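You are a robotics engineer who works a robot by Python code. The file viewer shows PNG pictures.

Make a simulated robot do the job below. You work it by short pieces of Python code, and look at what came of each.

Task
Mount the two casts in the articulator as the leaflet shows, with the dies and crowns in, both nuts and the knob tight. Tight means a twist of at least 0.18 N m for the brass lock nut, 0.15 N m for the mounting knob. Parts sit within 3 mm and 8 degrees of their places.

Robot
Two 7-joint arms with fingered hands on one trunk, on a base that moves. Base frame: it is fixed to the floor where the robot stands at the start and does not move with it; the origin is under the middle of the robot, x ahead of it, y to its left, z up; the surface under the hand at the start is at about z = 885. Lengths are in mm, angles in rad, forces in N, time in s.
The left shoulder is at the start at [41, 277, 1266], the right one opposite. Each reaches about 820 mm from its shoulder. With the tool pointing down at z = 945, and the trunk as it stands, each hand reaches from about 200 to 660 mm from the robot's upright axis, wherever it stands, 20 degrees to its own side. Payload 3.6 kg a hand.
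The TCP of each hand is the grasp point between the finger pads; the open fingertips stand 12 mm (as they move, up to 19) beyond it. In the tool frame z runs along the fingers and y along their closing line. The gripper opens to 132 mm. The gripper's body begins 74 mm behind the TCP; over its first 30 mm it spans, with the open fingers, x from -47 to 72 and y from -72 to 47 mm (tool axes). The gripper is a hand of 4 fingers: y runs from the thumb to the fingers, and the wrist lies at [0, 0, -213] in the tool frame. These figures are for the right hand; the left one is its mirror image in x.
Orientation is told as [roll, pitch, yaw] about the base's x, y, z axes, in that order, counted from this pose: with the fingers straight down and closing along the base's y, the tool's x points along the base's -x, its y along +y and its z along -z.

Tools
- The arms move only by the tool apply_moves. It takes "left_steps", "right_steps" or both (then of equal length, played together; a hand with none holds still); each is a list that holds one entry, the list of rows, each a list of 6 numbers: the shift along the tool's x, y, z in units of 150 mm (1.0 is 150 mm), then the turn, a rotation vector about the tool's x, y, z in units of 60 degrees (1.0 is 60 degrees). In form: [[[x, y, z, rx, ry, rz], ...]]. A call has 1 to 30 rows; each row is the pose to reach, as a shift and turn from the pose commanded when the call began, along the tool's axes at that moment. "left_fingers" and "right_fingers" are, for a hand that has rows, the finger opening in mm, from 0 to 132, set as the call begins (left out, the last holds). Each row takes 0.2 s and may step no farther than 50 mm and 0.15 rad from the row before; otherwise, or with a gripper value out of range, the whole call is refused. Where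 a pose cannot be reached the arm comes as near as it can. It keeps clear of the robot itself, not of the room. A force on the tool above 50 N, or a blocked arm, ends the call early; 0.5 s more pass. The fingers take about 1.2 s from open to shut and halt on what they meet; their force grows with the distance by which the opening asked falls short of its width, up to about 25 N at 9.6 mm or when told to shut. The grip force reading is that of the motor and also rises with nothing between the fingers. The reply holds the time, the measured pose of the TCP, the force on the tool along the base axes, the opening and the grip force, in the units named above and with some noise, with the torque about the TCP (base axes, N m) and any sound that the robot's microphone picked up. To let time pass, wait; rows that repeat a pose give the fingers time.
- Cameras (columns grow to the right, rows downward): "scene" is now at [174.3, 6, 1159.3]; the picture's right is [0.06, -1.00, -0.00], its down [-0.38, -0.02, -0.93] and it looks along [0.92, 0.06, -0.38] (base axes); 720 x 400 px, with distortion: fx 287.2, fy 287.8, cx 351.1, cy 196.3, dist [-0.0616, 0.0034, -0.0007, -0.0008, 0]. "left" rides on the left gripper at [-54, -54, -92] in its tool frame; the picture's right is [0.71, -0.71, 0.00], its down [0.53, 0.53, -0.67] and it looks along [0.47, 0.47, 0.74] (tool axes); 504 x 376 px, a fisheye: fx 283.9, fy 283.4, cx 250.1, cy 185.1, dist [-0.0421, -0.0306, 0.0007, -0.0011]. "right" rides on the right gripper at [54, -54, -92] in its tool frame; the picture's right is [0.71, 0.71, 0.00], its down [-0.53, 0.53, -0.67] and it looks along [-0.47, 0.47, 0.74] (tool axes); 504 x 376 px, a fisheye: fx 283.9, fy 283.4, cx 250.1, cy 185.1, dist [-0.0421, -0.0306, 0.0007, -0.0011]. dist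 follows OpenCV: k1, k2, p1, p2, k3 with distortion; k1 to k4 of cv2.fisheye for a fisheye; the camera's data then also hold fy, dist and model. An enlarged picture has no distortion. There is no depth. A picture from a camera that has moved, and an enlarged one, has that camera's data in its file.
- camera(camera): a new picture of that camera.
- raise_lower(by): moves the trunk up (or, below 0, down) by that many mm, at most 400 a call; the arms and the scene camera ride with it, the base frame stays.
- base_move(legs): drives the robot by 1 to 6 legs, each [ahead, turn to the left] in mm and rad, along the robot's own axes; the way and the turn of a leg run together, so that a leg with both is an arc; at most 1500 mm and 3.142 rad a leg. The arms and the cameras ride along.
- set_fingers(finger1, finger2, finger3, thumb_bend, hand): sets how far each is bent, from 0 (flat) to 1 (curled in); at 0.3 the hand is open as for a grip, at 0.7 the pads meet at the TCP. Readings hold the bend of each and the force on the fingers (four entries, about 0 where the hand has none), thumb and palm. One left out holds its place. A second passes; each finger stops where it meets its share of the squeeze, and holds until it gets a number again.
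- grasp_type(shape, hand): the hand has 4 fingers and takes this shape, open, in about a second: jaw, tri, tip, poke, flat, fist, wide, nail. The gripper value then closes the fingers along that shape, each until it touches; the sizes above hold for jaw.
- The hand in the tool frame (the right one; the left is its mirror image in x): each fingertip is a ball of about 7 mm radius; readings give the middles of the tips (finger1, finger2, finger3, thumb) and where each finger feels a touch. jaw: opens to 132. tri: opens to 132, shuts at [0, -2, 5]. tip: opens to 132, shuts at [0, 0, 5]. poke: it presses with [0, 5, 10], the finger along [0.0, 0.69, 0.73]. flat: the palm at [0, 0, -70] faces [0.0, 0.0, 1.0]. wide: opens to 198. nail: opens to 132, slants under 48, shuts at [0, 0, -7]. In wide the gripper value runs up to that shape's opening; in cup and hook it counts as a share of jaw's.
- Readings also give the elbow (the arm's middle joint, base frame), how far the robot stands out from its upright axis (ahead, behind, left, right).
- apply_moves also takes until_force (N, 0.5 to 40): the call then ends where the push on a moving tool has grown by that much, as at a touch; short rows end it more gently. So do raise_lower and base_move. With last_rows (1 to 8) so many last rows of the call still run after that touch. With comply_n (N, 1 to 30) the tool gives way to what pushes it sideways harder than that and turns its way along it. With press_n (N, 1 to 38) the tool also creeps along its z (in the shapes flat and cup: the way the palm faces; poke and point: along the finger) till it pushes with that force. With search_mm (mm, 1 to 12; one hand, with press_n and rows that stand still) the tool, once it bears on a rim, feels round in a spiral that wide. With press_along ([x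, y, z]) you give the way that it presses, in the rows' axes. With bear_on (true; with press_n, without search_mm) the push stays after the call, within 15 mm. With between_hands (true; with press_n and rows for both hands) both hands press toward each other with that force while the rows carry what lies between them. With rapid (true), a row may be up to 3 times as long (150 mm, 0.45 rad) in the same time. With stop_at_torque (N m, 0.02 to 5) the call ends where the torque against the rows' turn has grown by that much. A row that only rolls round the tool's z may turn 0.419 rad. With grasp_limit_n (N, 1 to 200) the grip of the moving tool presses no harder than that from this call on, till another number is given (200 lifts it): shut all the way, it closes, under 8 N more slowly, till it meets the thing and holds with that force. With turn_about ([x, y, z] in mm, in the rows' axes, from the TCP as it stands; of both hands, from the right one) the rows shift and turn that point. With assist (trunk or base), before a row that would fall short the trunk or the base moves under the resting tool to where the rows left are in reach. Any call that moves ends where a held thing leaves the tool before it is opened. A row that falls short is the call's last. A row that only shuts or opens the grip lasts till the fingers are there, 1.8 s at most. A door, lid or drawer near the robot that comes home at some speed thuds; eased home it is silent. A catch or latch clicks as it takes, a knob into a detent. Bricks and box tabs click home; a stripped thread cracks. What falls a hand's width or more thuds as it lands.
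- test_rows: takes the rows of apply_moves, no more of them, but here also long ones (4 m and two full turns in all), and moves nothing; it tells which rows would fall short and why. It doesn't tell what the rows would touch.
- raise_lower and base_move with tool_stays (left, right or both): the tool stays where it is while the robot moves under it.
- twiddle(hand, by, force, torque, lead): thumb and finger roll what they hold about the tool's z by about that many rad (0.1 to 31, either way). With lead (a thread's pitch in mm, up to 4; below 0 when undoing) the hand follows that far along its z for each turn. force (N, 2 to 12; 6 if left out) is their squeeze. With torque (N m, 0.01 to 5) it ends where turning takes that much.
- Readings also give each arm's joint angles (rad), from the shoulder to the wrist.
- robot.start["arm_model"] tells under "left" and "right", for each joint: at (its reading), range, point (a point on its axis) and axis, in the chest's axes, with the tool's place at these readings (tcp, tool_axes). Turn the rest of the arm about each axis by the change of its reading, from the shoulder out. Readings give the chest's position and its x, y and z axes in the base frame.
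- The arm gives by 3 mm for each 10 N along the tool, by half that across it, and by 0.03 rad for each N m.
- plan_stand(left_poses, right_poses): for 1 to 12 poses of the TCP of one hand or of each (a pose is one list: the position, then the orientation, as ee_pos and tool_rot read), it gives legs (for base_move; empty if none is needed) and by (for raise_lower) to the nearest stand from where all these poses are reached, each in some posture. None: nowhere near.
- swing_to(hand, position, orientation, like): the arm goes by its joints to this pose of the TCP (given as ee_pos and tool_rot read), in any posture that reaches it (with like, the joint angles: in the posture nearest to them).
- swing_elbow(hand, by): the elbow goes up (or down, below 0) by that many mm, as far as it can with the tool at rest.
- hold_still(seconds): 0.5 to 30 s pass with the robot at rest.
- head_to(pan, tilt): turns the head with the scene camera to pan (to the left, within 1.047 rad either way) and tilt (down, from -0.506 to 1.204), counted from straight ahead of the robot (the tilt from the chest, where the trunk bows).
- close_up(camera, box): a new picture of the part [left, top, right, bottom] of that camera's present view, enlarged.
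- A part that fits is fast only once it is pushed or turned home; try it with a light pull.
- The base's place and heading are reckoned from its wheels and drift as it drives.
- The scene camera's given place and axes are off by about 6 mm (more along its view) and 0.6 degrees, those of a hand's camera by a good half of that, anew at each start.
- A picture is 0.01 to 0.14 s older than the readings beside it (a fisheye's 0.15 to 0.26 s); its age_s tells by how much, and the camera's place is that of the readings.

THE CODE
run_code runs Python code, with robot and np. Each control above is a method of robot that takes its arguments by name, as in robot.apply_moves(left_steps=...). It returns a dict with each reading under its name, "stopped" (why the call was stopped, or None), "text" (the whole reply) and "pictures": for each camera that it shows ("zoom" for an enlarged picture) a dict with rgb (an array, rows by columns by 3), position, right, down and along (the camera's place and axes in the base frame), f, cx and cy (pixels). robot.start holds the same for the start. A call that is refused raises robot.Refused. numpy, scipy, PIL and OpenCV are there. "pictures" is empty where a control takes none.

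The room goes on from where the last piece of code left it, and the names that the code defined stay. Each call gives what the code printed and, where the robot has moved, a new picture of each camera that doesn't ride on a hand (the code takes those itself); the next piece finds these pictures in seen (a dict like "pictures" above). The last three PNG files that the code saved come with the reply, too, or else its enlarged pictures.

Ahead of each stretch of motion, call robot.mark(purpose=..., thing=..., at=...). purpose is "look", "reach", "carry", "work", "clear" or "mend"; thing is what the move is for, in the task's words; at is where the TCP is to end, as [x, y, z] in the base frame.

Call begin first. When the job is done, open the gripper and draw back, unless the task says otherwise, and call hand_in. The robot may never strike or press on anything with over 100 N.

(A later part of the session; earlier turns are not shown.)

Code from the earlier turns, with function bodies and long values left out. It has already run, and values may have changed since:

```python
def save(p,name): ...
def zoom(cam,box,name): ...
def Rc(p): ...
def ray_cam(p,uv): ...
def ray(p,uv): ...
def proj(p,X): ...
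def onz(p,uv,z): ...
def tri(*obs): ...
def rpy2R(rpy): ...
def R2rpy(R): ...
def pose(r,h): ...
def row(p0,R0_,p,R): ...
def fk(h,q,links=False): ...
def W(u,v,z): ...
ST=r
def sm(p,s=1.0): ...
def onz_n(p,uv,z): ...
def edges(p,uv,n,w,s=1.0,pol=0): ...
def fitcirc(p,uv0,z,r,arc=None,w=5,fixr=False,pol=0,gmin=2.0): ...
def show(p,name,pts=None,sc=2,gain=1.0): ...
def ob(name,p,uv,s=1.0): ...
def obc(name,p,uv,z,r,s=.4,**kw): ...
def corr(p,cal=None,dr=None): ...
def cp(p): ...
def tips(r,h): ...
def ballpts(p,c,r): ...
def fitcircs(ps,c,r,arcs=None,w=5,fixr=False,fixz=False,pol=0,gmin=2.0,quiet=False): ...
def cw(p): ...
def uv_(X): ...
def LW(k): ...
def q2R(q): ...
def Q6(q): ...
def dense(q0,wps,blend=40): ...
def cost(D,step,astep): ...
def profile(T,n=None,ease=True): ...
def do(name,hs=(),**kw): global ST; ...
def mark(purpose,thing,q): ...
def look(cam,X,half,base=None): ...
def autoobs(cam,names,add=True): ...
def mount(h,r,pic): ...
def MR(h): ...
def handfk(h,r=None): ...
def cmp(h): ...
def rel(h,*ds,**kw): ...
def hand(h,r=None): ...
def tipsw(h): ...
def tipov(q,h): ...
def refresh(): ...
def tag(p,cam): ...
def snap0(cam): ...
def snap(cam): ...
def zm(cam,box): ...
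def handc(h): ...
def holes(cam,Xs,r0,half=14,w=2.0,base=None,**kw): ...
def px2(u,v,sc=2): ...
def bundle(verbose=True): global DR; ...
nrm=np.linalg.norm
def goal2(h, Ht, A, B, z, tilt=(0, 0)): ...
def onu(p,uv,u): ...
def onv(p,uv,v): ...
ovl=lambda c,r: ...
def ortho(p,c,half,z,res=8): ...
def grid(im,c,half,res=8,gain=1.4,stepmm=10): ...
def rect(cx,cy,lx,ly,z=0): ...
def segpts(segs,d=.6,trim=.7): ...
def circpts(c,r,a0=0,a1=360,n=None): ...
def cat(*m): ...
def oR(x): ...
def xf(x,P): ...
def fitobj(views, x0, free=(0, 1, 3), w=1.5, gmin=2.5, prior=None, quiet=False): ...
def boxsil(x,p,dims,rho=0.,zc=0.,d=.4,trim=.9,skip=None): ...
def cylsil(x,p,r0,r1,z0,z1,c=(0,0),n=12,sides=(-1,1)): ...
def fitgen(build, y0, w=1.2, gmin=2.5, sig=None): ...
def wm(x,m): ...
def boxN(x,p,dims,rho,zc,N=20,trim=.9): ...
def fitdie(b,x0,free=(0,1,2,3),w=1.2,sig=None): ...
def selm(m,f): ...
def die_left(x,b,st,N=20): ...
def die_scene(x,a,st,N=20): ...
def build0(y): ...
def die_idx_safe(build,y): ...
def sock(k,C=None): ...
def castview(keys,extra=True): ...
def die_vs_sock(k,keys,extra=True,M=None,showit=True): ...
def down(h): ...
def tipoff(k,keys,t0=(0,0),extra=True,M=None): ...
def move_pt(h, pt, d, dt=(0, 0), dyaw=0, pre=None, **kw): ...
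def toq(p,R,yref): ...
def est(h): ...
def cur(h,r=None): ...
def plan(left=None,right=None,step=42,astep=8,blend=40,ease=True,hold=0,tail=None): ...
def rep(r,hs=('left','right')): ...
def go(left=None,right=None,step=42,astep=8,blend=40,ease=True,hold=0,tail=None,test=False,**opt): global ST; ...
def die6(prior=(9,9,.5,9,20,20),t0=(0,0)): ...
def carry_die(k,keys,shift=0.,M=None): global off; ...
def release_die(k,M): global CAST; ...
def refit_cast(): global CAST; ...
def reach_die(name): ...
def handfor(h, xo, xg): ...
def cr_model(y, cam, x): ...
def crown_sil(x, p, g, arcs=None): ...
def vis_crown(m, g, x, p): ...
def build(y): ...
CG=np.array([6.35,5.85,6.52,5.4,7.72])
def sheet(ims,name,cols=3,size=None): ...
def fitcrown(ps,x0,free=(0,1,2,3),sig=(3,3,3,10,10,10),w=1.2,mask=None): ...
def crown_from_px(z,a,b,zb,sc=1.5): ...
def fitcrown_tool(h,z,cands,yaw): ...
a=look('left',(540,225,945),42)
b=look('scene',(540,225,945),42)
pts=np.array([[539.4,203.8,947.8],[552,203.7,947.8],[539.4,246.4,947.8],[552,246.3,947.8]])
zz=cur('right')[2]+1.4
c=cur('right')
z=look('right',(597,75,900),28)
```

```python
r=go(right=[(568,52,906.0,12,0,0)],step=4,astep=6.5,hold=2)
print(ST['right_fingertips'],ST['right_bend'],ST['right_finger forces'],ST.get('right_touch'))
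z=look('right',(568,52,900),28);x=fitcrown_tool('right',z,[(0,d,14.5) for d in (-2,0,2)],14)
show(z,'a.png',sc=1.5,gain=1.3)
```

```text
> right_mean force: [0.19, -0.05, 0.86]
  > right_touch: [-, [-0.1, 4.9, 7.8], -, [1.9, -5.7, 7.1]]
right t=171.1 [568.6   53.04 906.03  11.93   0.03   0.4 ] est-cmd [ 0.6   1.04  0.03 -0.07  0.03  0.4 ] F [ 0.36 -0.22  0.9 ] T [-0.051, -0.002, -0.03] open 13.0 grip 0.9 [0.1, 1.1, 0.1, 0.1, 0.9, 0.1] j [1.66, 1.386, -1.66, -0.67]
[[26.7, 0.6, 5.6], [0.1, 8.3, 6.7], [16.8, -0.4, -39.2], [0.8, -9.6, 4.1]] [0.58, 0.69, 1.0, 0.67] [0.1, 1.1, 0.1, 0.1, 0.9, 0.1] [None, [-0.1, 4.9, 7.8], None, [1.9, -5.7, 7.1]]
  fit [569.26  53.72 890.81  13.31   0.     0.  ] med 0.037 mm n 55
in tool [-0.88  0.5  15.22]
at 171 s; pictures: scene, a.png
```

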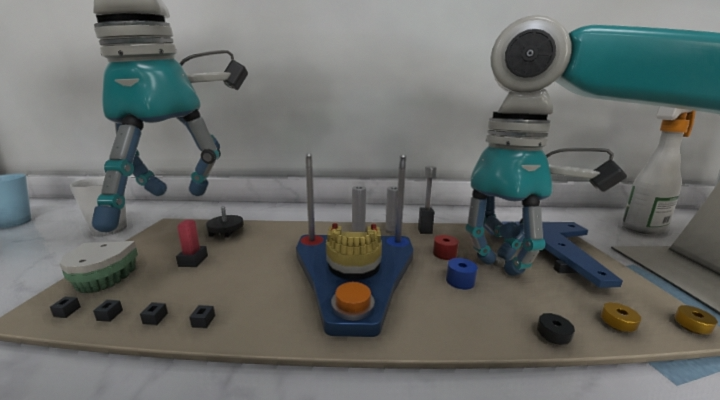

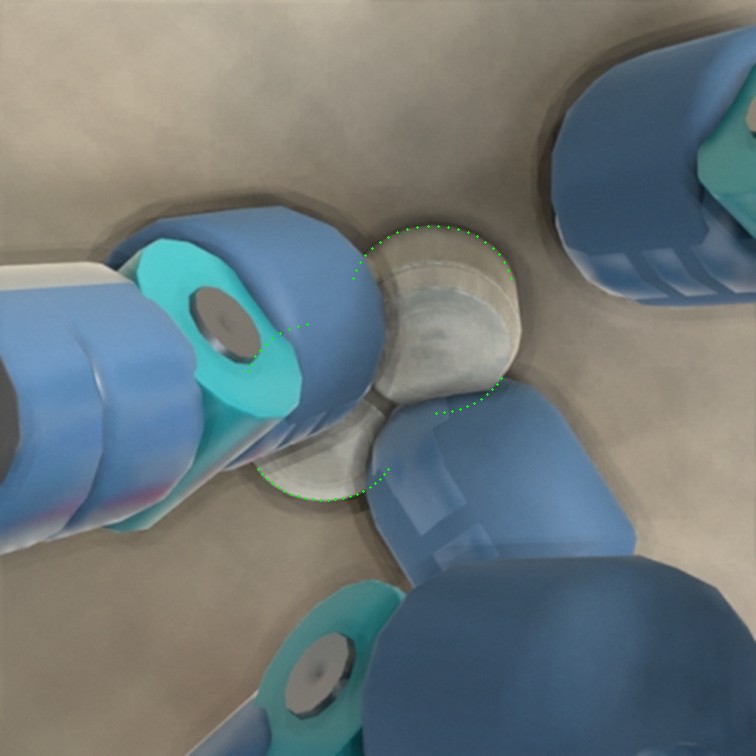

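```python
mark('reach','crown pair',(569,53,895))
r=do('set_fingers',('right',),hand='right',finger2=0.62,thumb_bend=0.62)
r=rel('right',(0,0,32),step=16)
r=do('grasp_type',('right',),hand='right',shape='nail')
print(ST['right_fingertips'])
r=rel('right',(0,0,-12),step=3,hold=2,right_fingers=24)
print(ST['right_fingertips'],ST['right_bend'],ST['right_finger forces'],ST.get('right_touch'))
z=look('right',(569,53,897),28);z2=look('scene',(569,53,925),70)
p,R=hand('right')
x=fitcrown_tool('right',z,[tuple(R.T@(np.array([569+a,53.5+b,891.5])-p)) for a in (-2,0,2) for b in (-2,0,2)],13)
show(z,'a.png',sc=1.5,gain=1.3);show(z2,'b.png',sc=2,gain=1.5)
```

```text
> right_mean force: [0.08, 0.14, 0.36]
right t=172.0 [568.56  53.11 905.63  12.     0.04   0.42] est-cmd [ 0.56  1.11 -0.37 -0.    0.04  0.42] F [-0.05  0.19 -0.2 ] T [0.022, -0.005, 0.0] open 18.4 grip 0.1 [0.0, 0.1, 0.1, 0.0, 0.0, 0.1] j [1.66, 1.386, -1.658, -0.67]
right t=173.1 [568.56  53.93 937.84  11.99   0.06   0.42] est-cmd [ 0.56  1.93 -0.16 -0.01  0.06  0.42] F [-0.05  0.19 -0.7 ] T [0.013, 0.034, -0.01] open 18.4 grip 0.0 [0.0, 0.0, 0.1, 0.0, 0.0, 0.0] j [1.67, 1.435, -1.71, -0.66]
right t=174.0 [568.5   53.77 937.41  12.     0.04   0.46] est-cmd [ 0.5   1.77 -0.59  0.    0.04  0.46] F [-0.59 -0.55 -0.6 ] T [0.013, 0.034, 0.0] open 124.3 grip 0.1 [0.0, 0.0, 0.0, 0.0, 0.0, 0.0] j [1.67, 1.435, -1.71, -0.66]
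[[89.0, 0.4, -3.9], [-0.1, 71.5, 5.9], [-86.1, 0.1, -1.9], [0.2, -70.8, 6.0]]
  > right_mean force: [0.05, -0.08, -0.04]
right t=176.2 [568.27  53.29 925.41  11.99   0.06   0.46] est-cmd [ 0.27  1.29 -0.59 -0.01  0.06  0.46] F [-1.52 -0.97 -0.2 ] T [0.007, 0.012, 0.02] open 27.6 grip 2.6 [0.0, 0.1, 0.0, 0.0, 0.0, 0.0] j [1.667, 1.415, -1.693, -0.665]
[[96.0, -0.1, -10.5], [-0.4, 18.9, -6.0], [-95.7, 0.3, -9.2], [0.3, -22.7, -6.1]] [0.04, 0.68, 0.06, 0.54] [0.0, 0.1, 0.0, 0.0, 0.0, 0.0] None
  fit [568.91  53.77 890.77  13.33   0.     0.  ] med 0.064 mm n 69
in tool [-0.99  0.25 34.63]
at 176 s; pictures: scene, a.png, b.png
```

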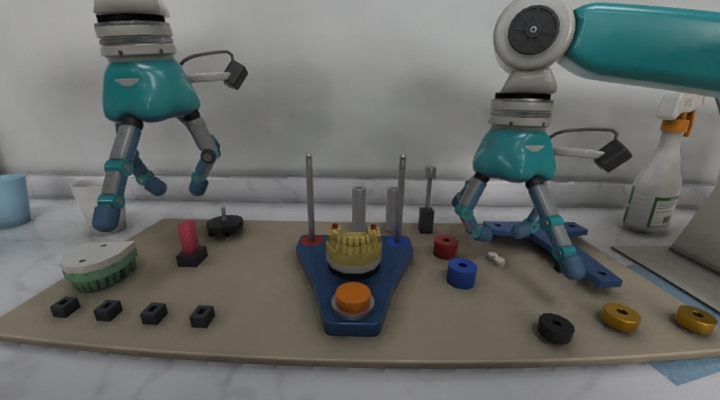

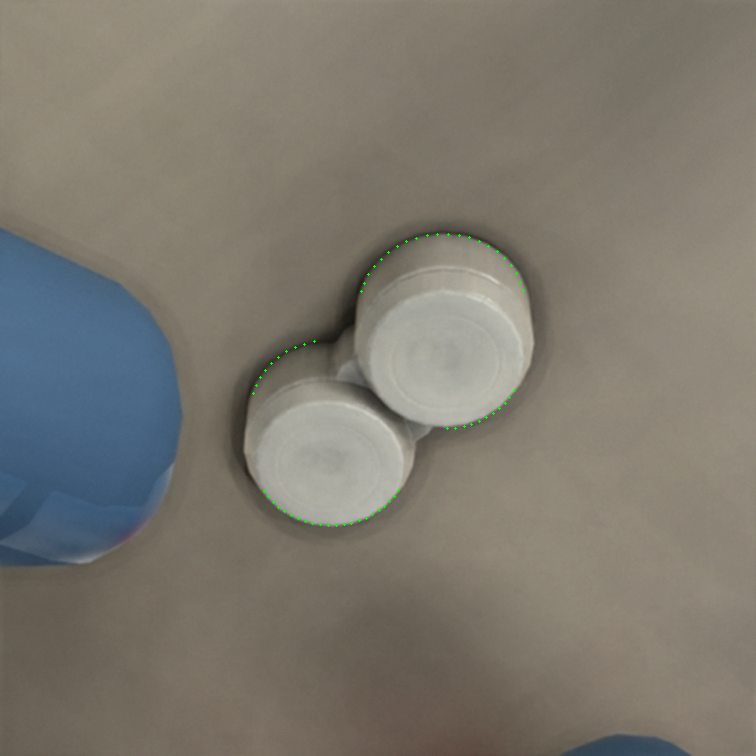

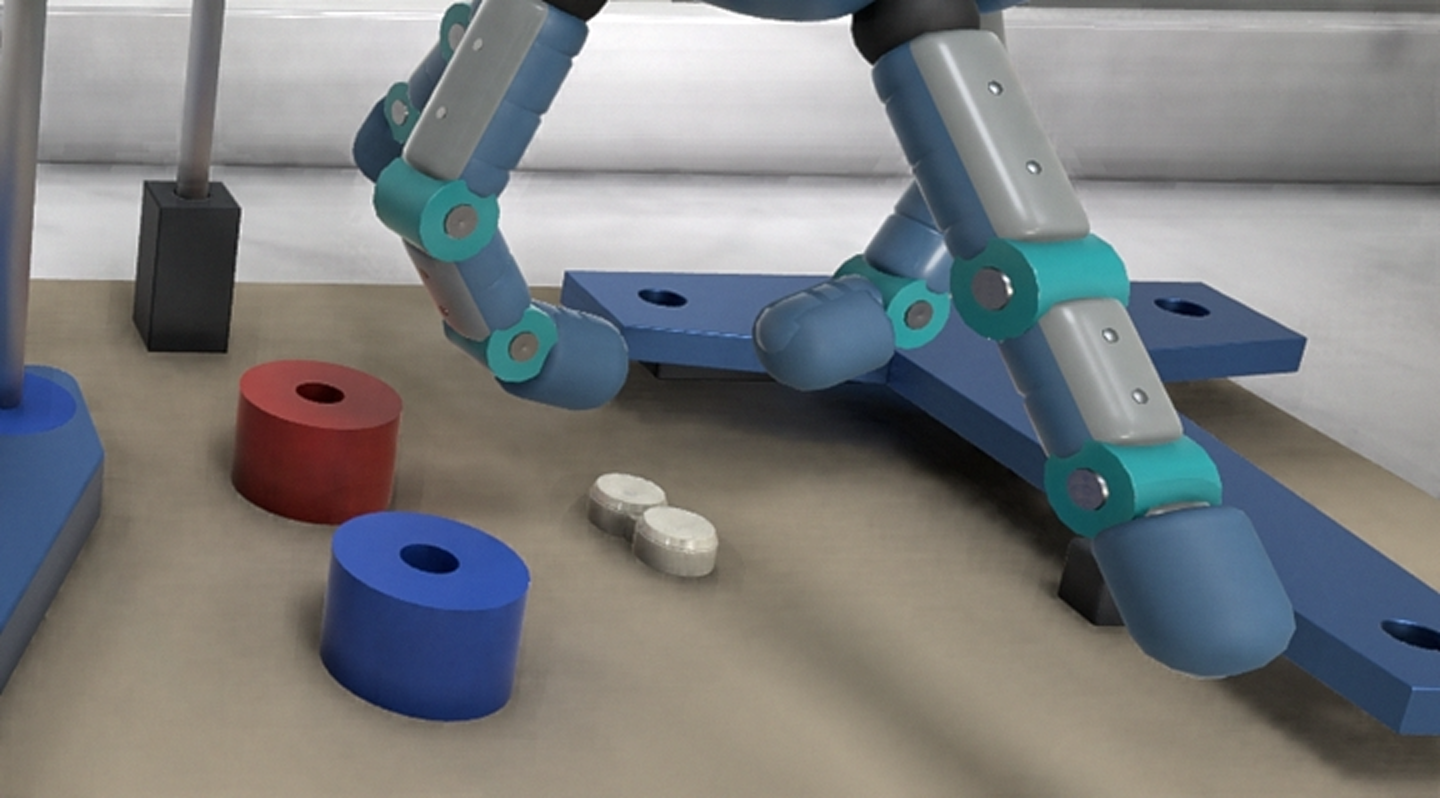

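```python
p,R=hand('right');c=cur('right')
q=np.array([c[0]+0.7*(x[0]-p[0]),c[1]+0.7*(x[1]-p[1]),898,13,0,-0.3])
r=go(right=[q],step=9,tail=[-2,-4,-6,-8],until_force=2.5)
print(ST['right_fingertips'],ST['right_bend'],ST['right_finger forces'],ST.get('right_touch'))
z=look('right',(569,53,897),28);z2=look('scene',(569,53,905),40)
p,R=hand('right')
x=fitcrown_tool('right',z,[tuple(R.T@(np.array([569+a,53.5+b,891.5])-p)) for a in (-2,0,2) for b in (-2,0,2)],13)
show(z,'a.png',sc=1.5,gain=1.3);show(z2,'b.png',sc=2,gain=1.5)
```

```text
right t=178.8 [569.15  53.09 917.45  13.01   0.08   0.03] est-cmd [ 0.7   0.75 -0.55  0.01  0.08  0.33] F [0.1  0.44 0.2 ] T [0.005, -0.019, 0.0] open 23.3 grip 0.0 [0.0, 0.0, 0.1, 0.0, 0.1, 0.0] j [1.67, 1.396, -1.677, -0.682]
[[95.8, -0.5, -8.8], [0.3, 17.4, -7.4], [-97.3, 0.3, -10.2], [-0.1, -19.0, -6.4]] [0.05, 0.69, 0.05, 0.56] [0.0, 0.0, 0.1, 0.0, 0.1, 0.0] None
  fit [569.42  54.63 893.37  13.71   0.     0.  ] med 0.066 mm n 65
in tool [-0.62  1.41 24.08]
at 179 s; pictures: scene, a.png, b.png
```

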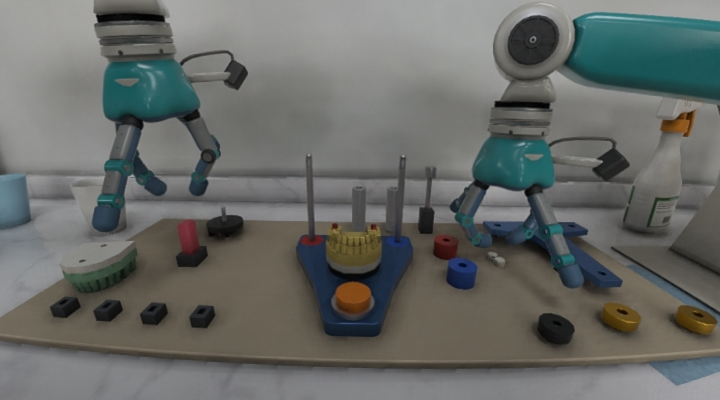

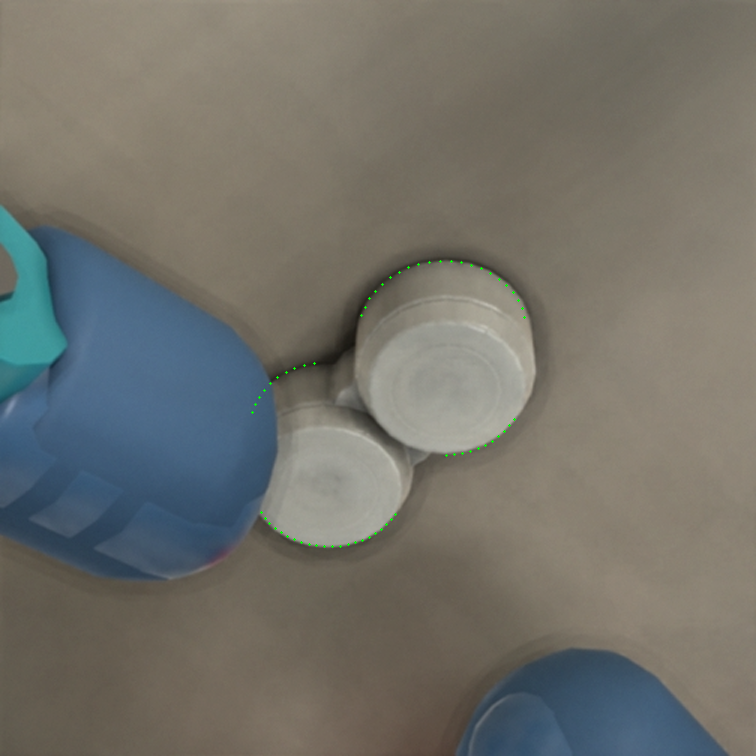

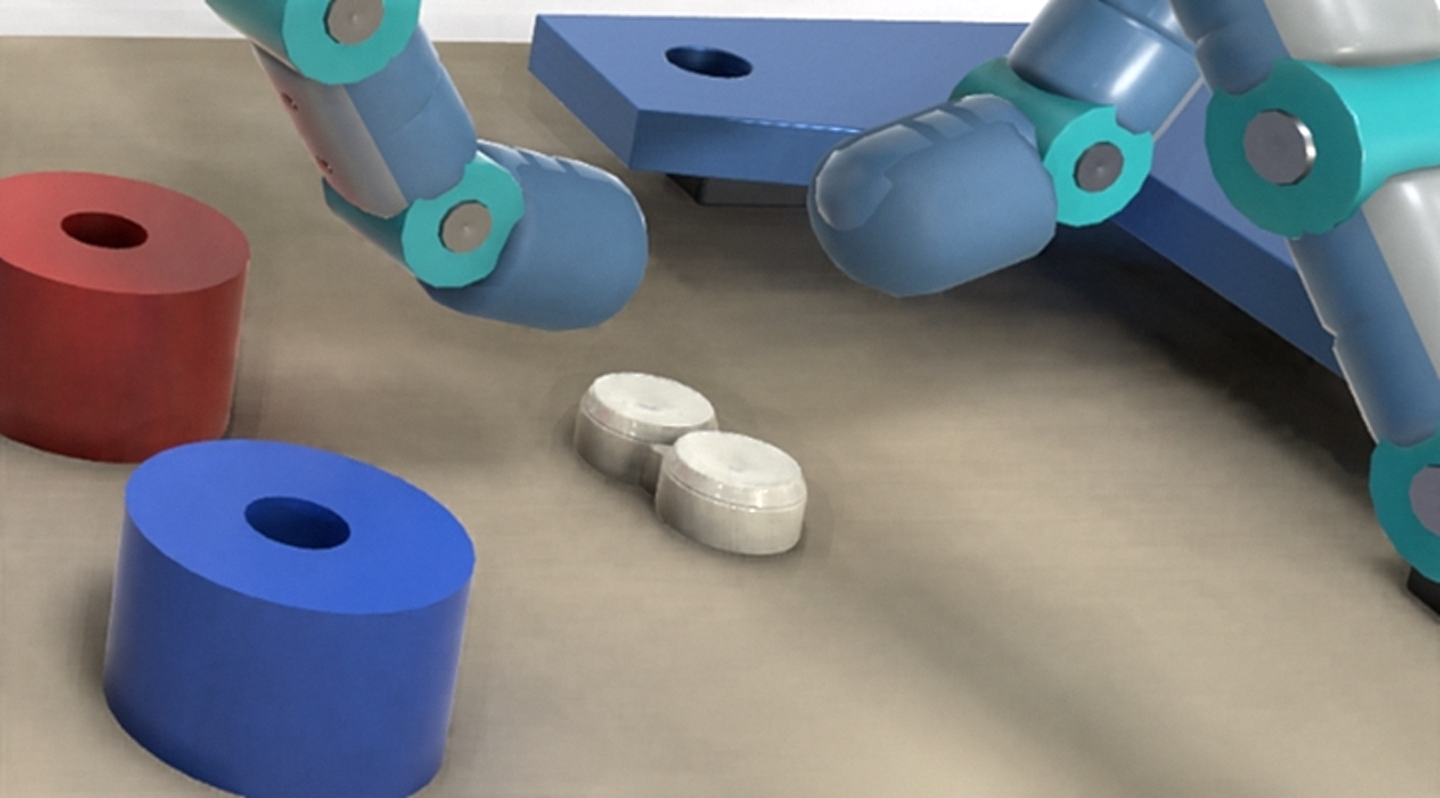

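```python
print(cur('right'))
```

```text
[568.45  52.34 918.    13.     0.    -0.3 ]
at 179 s; pictures: none, as the robot has not moved
```

```python
q=cur('right');q[2]=897;q[1]+=0.4
r=go(right=[q],step=9,tail=[1.5,1.5,1.5,1.5,1.5],until_force=2.5)
print(ST['right_fingertips'],ST['right_bend'],ST['right_finger forces'],ST.get('right_touch'))
z=look('right',(569,53,897),28);z2=look('scene',(569,53,905),40)
p,R=hand('right')
x=fitcrown_tool('right',z,[tuple(R.T@(np.array([569+a,53.5+b,891.5])-p)) for a in (-2,0,2) for b in (-2,0,2)],13)
show(z,'a.png',sc=1.5,gain=1.3);show(z2,'b.png',sc=2,gain=1.5)
```

```text
STOPPED: stopped in row 9 (right hand): the force on the tool changed by as much as was asked; the commanded pose now lies on the row's line, as far along as the tool got
  > right_touch: [-, [-0.3, 17.8, -0.8], -, [0.4, -18.3, -1.4]]
right t=181.4 [569.46  54.14 891.53  13.04   0.1   -0.02] est-cmd [1.01 1.4  2.03 0.04 0.1  0.28] F [ 1.35 -0.5   1.7 ] T [-0.041, 0.001, 0.02] open 24.5 grip 0.1 [0.0, 0.4, 0.0, 0.0, 1.7, 0.1] j [1.653, 1.353, -1.637, -0.695]
[[95.8, -0.5, -8.8], [0.3, 17.4, -7.4], [-97.3, 0.3, -10.2], [0.2, -17.8, -7.2]] [0.05, 0.69, 0.05, 0.56] [0.0, 0.4, 0.0, 0.0, 1.7, 0.1] [None, [-0.3, 17.8, -0.8], None, [0.4, -18.3, -1.4]]
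  fit [569.06  54.2  890.67  13.31   0.     0.  ] med 0.050 mm n 69
in tool [0.38 0.15 0.86]
at 181 s; pictures: scene, a.png, b.png
```

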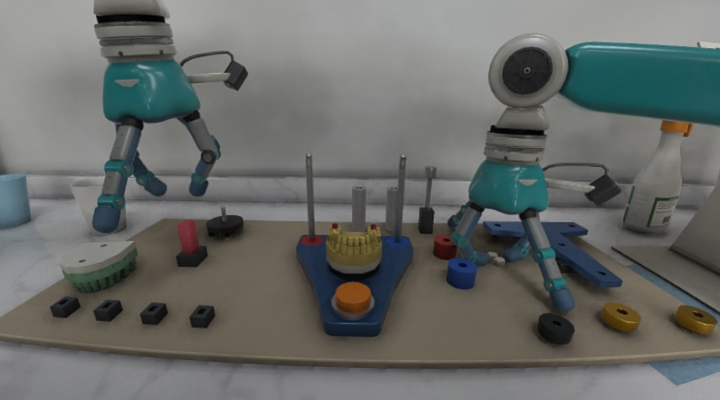

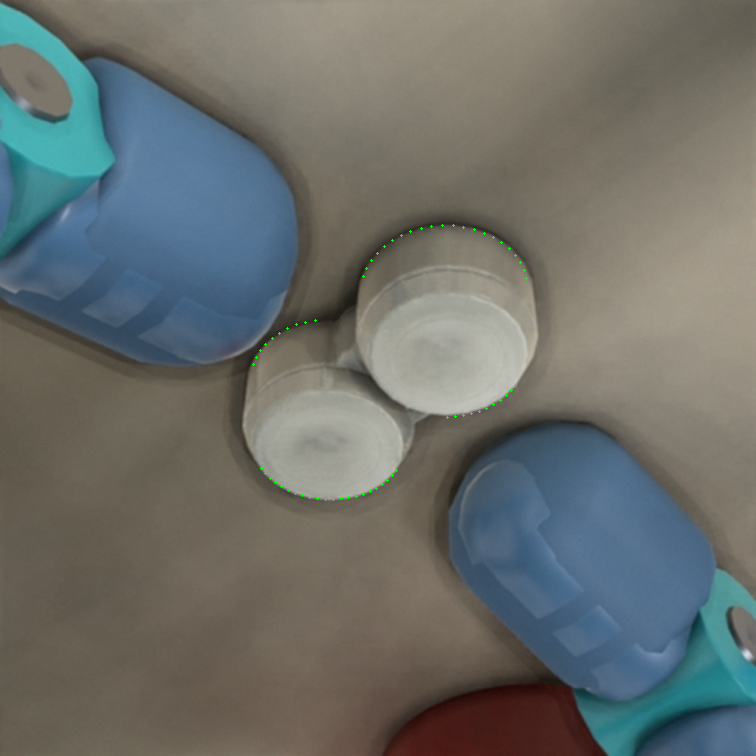

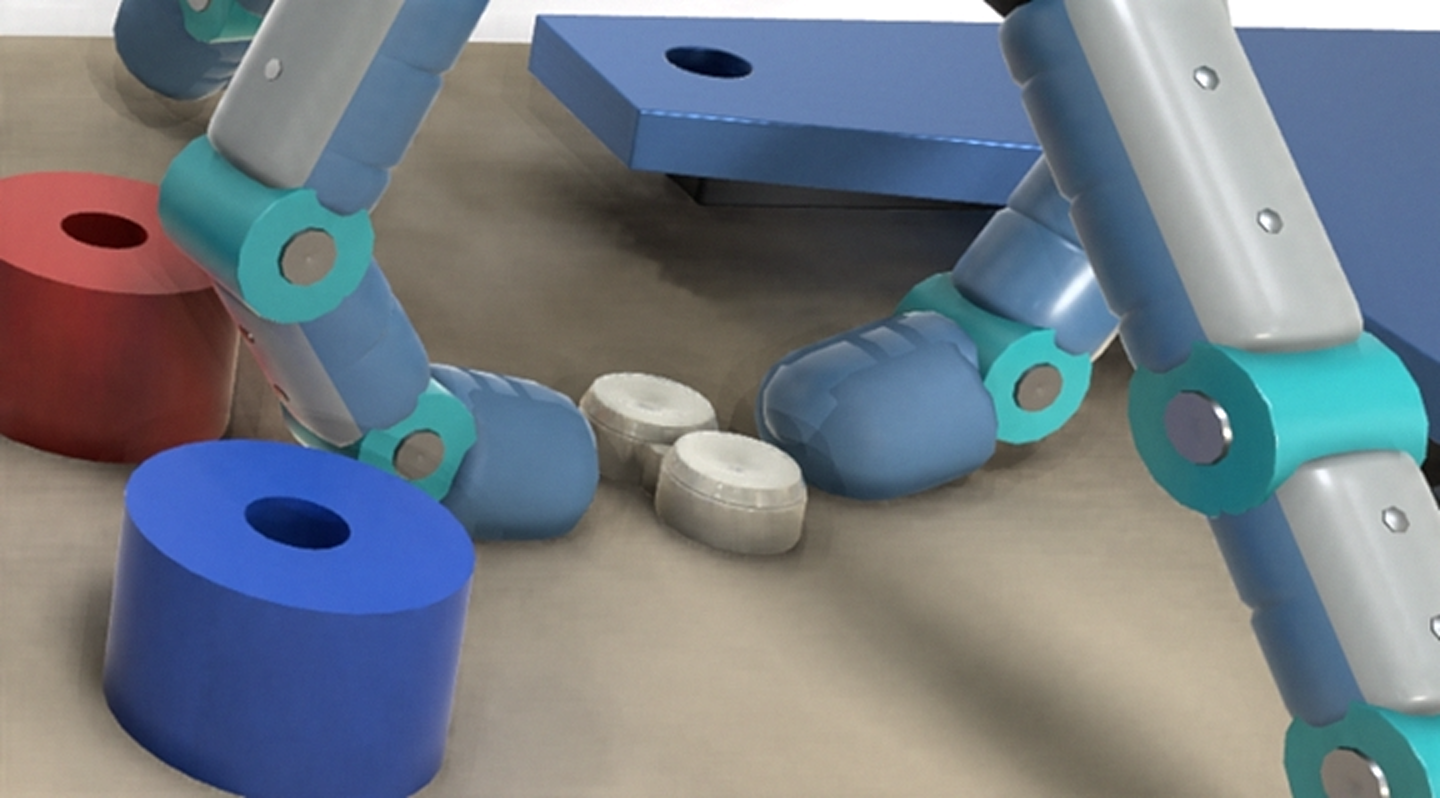

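```python
r=rel('right',(0,0,0),right_fingers=0,grasp_limit_n=5,press_n=3)
print(ST['right_fingertips'],ST['right_bend'],ST['right_finger forces'],ST.get('right_touch'))
z=look('right',(569,53,897),28);z2=look('scene',(569,53,905),40)
show(z,'a.png',sc=1.5,gain=1.3);show(z2,'b.png',sc=2,gain=1.5)
```

```text
> right_touch: [-, [0.2, 11.8, 0.4], -, [0.6, -11.8, 0.7]]
right t=182.1 [570.58  54.3  892.38  13.05   0.11  -0.  ] est-cmd [1.12 0.16 0.86 0.01 0.   0.02] F [0.08 0.53 4.  ] T [-0.01, -0.002, -0.02] open 11.3 grip 0.0 [0.1, 2.1, 0.0, 0.1, 1.7, 0.1] j [1.648, 1.354, -1.637, -0.698]
[[95.8, -0.5, -8.8], [-0.3, 13.2, -7.0], [-97.3, 0.3, -10.2], [0.9, -12.1, -6.9]] [0.05, 0.72, 0.05, 0.61] [0.1, 2.1, 0.0, 0.1, 1.7, 0.1] [None, [0.2, 11.8, 0.4], None, [0.6, -11.8, 0.7]]
at 182 s; pictures: scene, a.png, b.png
```

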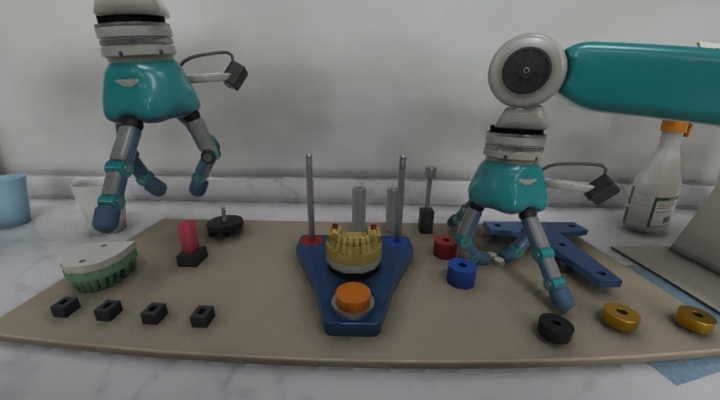

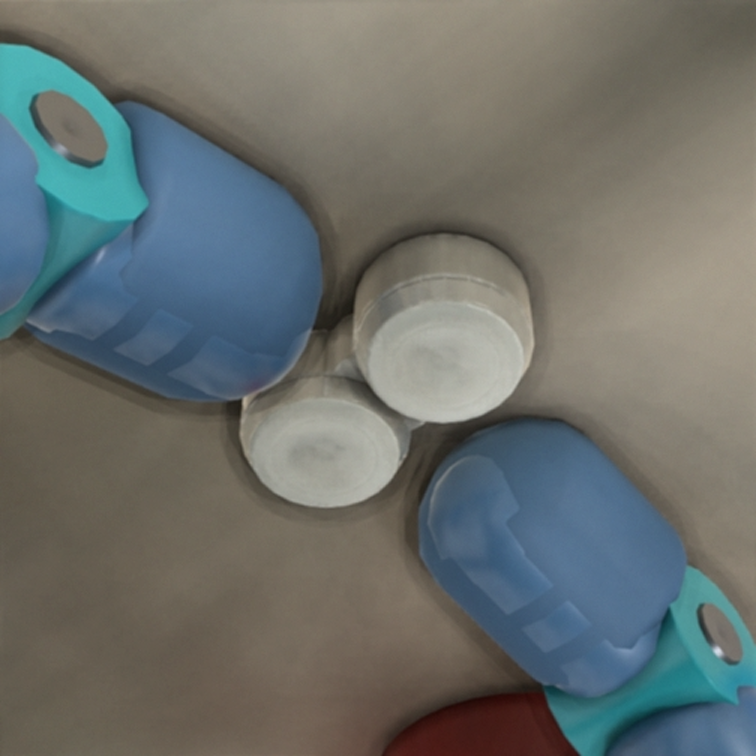

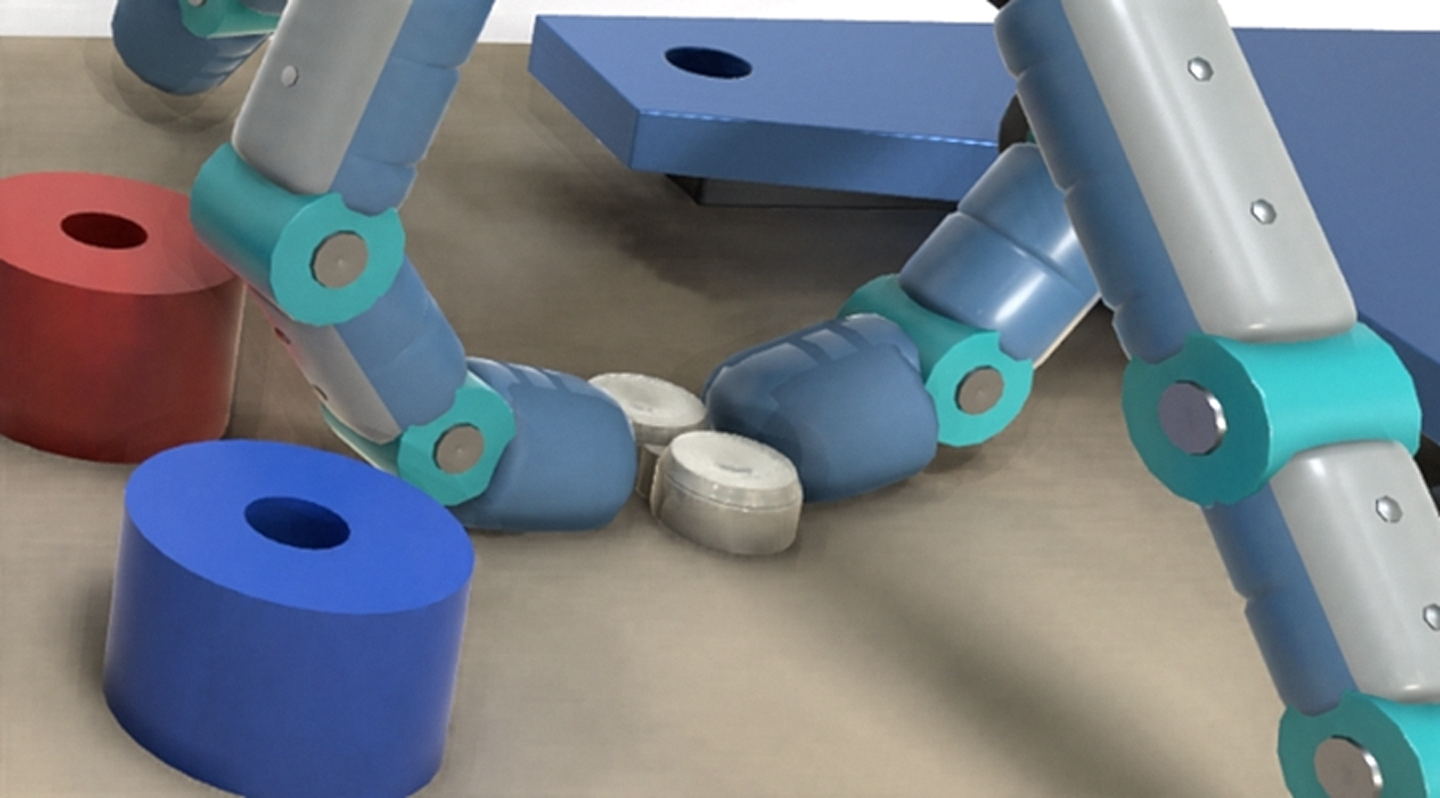

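```python
r=do('hold_still',('right',),seconds=0.8)
print(ST['right_fingertips'],ST['right_bend'],ST['right_finger forces'],ST.get('right_touch'))
z=look('right',(569,53,897),28);z2=look('scene',(569,53,905),40)
show(z,'a.png',sc=1.5,gain=1.3);show(z2,'b.png',sc=2,gain=1.5)
```

```text
> right_mean force: [0.05, 0.84, 3.74]
  > right_touch: [[91.6, 0.2, -0.1], [-1.8, 8.0, -2.0], [-91.8, 0.4, -0.3], [-2.9, -6.3, -2.9]]
right t=182.9 [570.25  54.57 891.78  13.05   0.16   0.06] est-cmd [-0.33  0.27 -0.61  0.01  0.05  0.06] F [-0.23  0.97  4.5 ] T [-0.022, 0.005, -0.05] open 8.4 grip 4.8 [1.2, 5.1, 1.0, 0.0, 3.6, 0.0] j [1.648, 1.354, -1.637, -0.698]
[[91.5, 0.1, -5.7], [0.0, 10.9, -7.8], [-92.9, 0.2, -5.9], [-0.2, -11.5, -6.6]] [0.09, 0.73, 0.1, 0.61] [1.2, 5.1, 1.0, 0.0, 3.6, 0.0] [[91.6, 0.2, -0.1], [-1.8, 8.0, -2.0], [-91.8, 0.4, -0.3], [-2.9, -6.3, -2.9]]
at 183 s; pictures: scene, a.png, b.png
```

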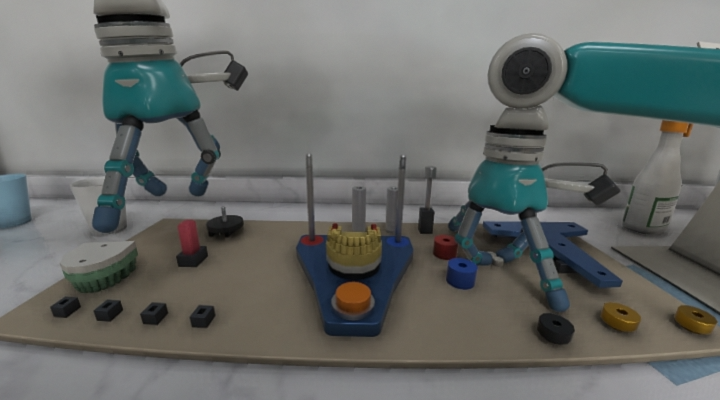

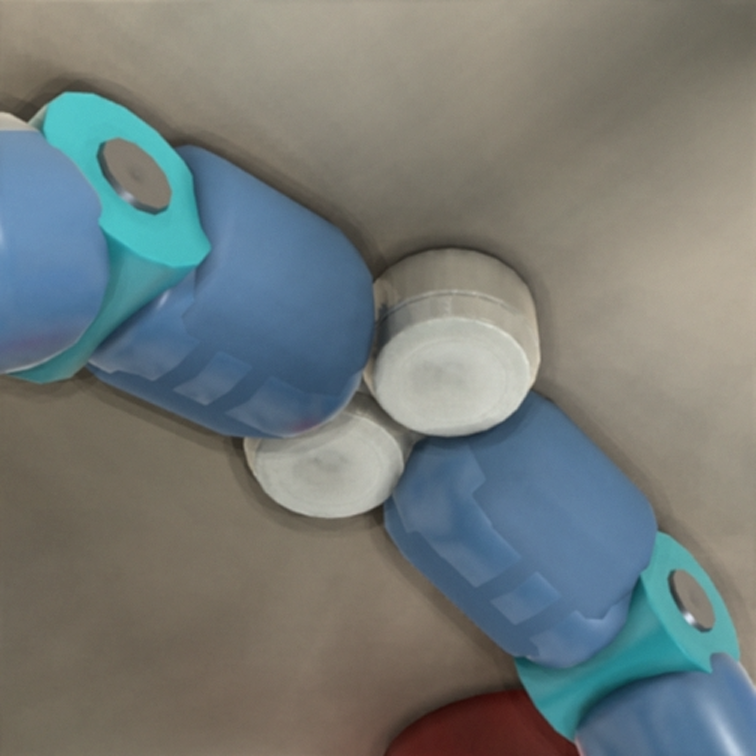

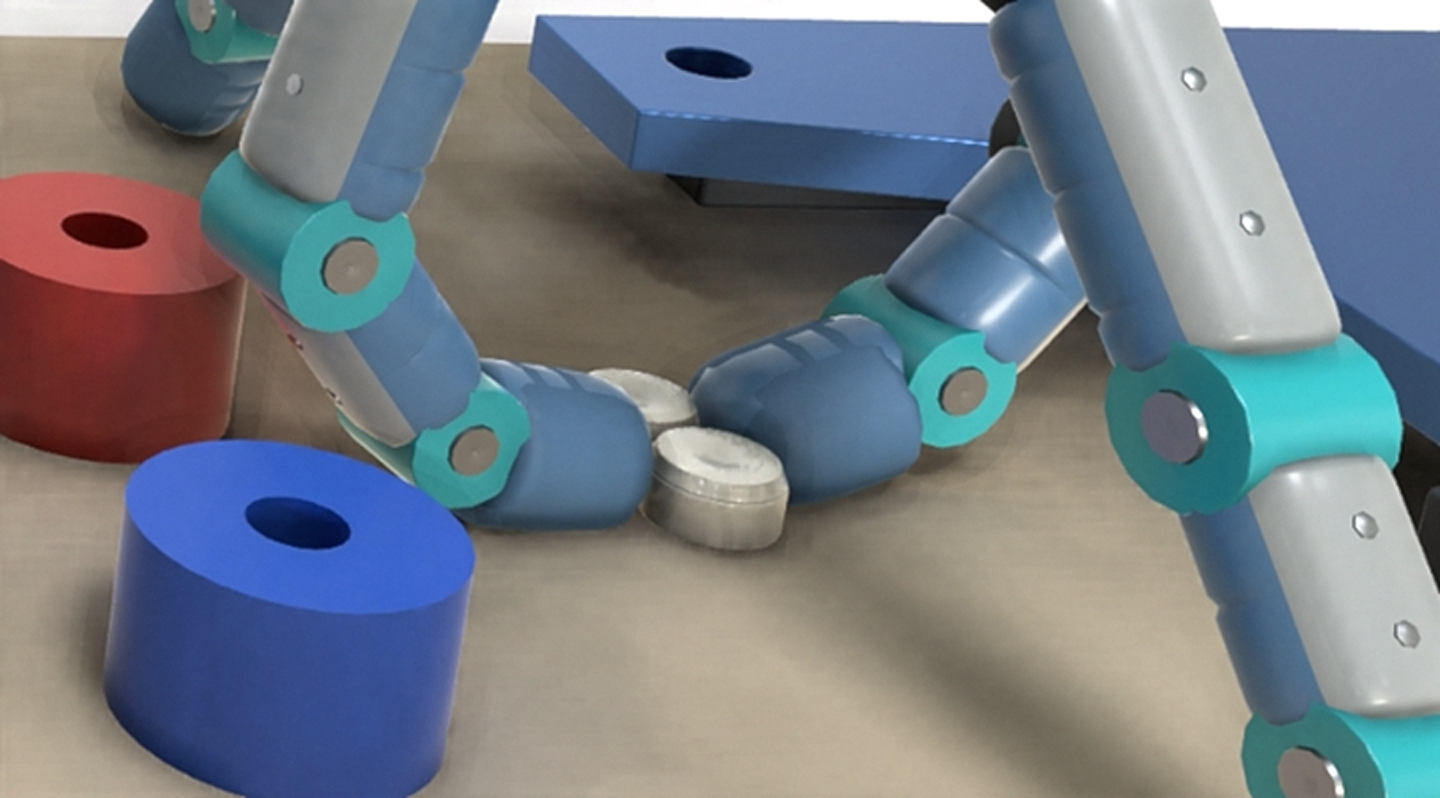

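```python
mark('carry','crown pair',(545.7,203.8,945))
r=rel('right',(0,0,36),step=9,hold=2)
print(ST['right_fingertips'],ST['right_bend'],ST['right_finger forces'],ST.get('right_touch'))
p,R=hand('right')
z=look('right',p+[0,0,4],28);z2=look('scene',p+[0,0,4],40)
show(z,'a.png',sc=1.5,gain=1.3);show(z2,'b.png',sc=2,gain=1.5)
```

```text
> right_mean force: [0.04, -0.05, -0.68]
  > right_touch: [-, [-3.8, 6.1, -3.1], -, [-3.0, -6.0, -3.5]]
right t=184.6 [570.87  53.38 926.95  13.02   0.07   0.03] est-cmd [ 0.29 -0.93 -1.43 -0.03 -0.03  0.03] F [-0.29 -0.07  0.  ] T [0.007, 0.012, -0.01] open 8.1 grip 3.2 [0.0, 2.4, 0.1, 0.0, 2.4, 0.0] j [1.663, 1.407, -1.695, -0.686]
[[87.9, 0.8, -1.5], [0.0, 10.9, -7.8], [-86.1, 0.0, -2.3], [-0.2, -11.5, -6.6]] [0.14, 0.73, 0.16, 0.61] [0.0, 2.4, 0.1, 0.0, 2.4, 0.0] [None, [-3.8, 6.1, -3.1], None, [-3.0, -6.0, -3.5]]
at 185 s; pictures: scene, a.png, b.png
```

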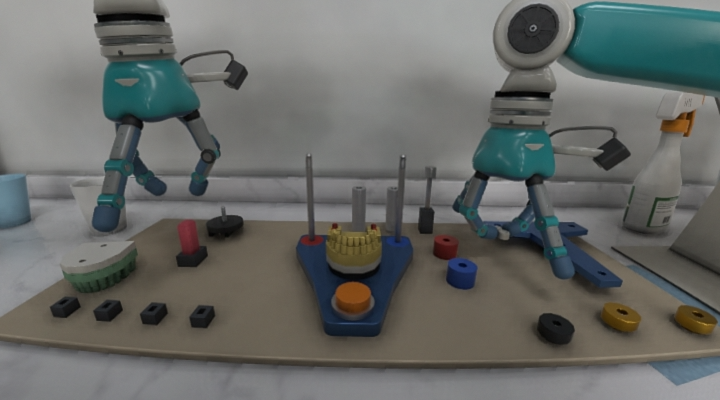

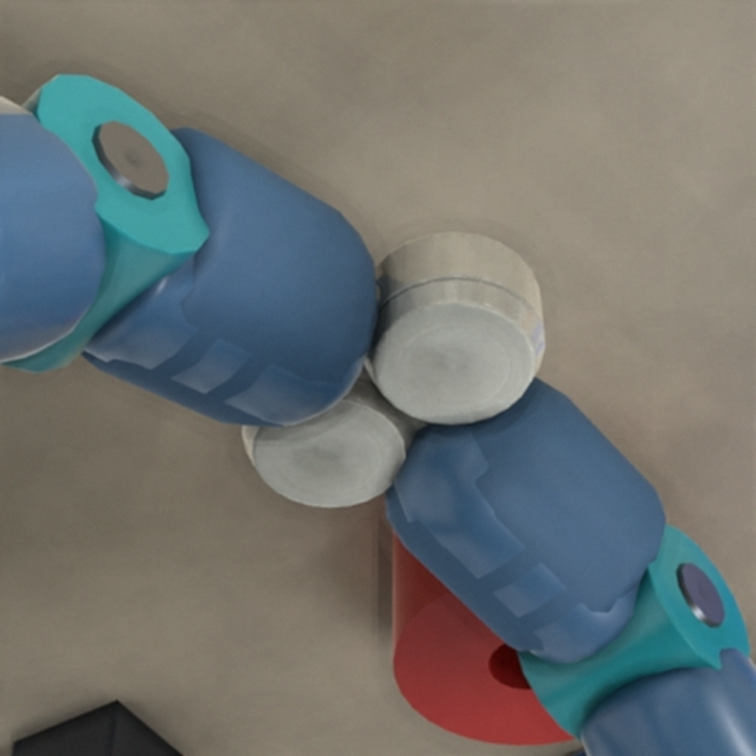

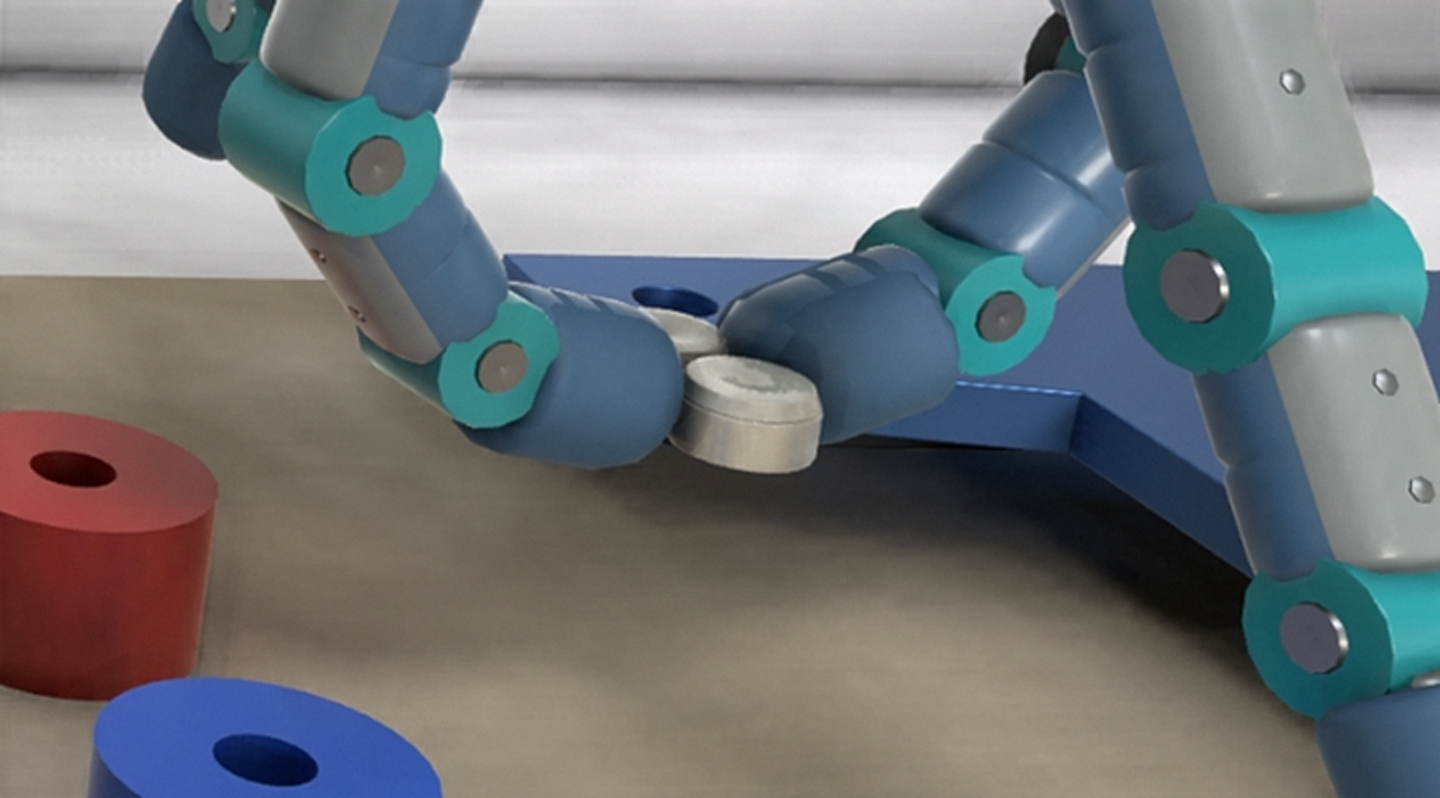

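```python
def fingermask(h):
    T=tipsw(h);p,R=hand(h)
    def m(pic,P):
        ok=np.ones(len(P),bool);o=pic['position']
        for i in (1,3):
            d=T[i]-p;d-=R[:,2]*(d@R[:,2]);d/=nrm(d)
            for s in (0,5,10,15,20):
                for lat in (-2.2,2.2):
                    c=T[i]+d*s-R[:,2]*s*.3+R[:,0]*lat
                    v=P-o;L=nrm(v,axis=1);v=v/L[:,None];t=v@(c-o);dist=nrm(o+v*t[:,None]-c,axis=1)
                    ok&=~((dist<8.3)&(t-np.sqrt(np.maximum(8.3**2-dist**2,0))<L))
        return ok
    return m
def crown_edges(x,p,g=CG):
    cam=(p['position']-Q6(x)[:3])@oR(Q6(x));a0=np.degrees(np.arctan2(cam[1],cam[0]));ms=[]
    for s in (1,-1):
        ms+=[circpts((s*g[0],0,g[4]),g[1],a0+105,a0+255,26),circpts((s*g[0],0,0),g[2],a0-80,a0+80,26),circpts((s*g[0],0,g[3]),g[2],a0-70,a0+70,14)]
    return cat(*ms)
def fitheld(h,pics,x0,w=1.5,sig=(3,3,3,10,12,12)):
    x0=Q6(x0);fm=fingermask(h);M=[]
    for p in pics:
        m=crown_edges(x0,p);k=vis_crown(m,CG,x0,p)&fm(p,xf(x0,m[0]));M.append((p,m[0][k],m[1][k]));p.pop('_ov',None)
    def build(y):
        out=[]
        for i,(p,P,T) in enumerate(M):
            x=y[:6].copy()
            if i: x[:3]+=y[6+3*(i-1):9+3*(i-1)]
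            out.append((p,xf(x,P),T@oR(x).T))
        return out
    return fitgen(build,np.r_[x0,np.zeros(3*(len(pics)-1))],w=w,sig=list(sig)+[1.0]*(3*(len(pics)-1)))
p,R=hand('right')
y=fitheld('right',[z,z2],[p[0]-1,p[1]+.3,p[2]-1,13,7,0])
y=fitheld('right',[z,z2],y[:6],w=1.2)
print(R.T@(y[:3]-p))
show(z,'a.png',sc=1.5,gain=1.3);show(z2,'b.png',sc=2,gain=1.5)
```

```text
fit [570.75  55.57 927.12   7.64  31.49 -15.55   0.03  -3.89   1.54] med 0.053 n 69
  fit [570.73  55.63 927.35   8.95  33.45 -16.74  -1.86  -0.06   0.58] med 0.052 n 74
[-0.37  2.23 -0.39]
at 185 s; pictures: a.png, b.png
```

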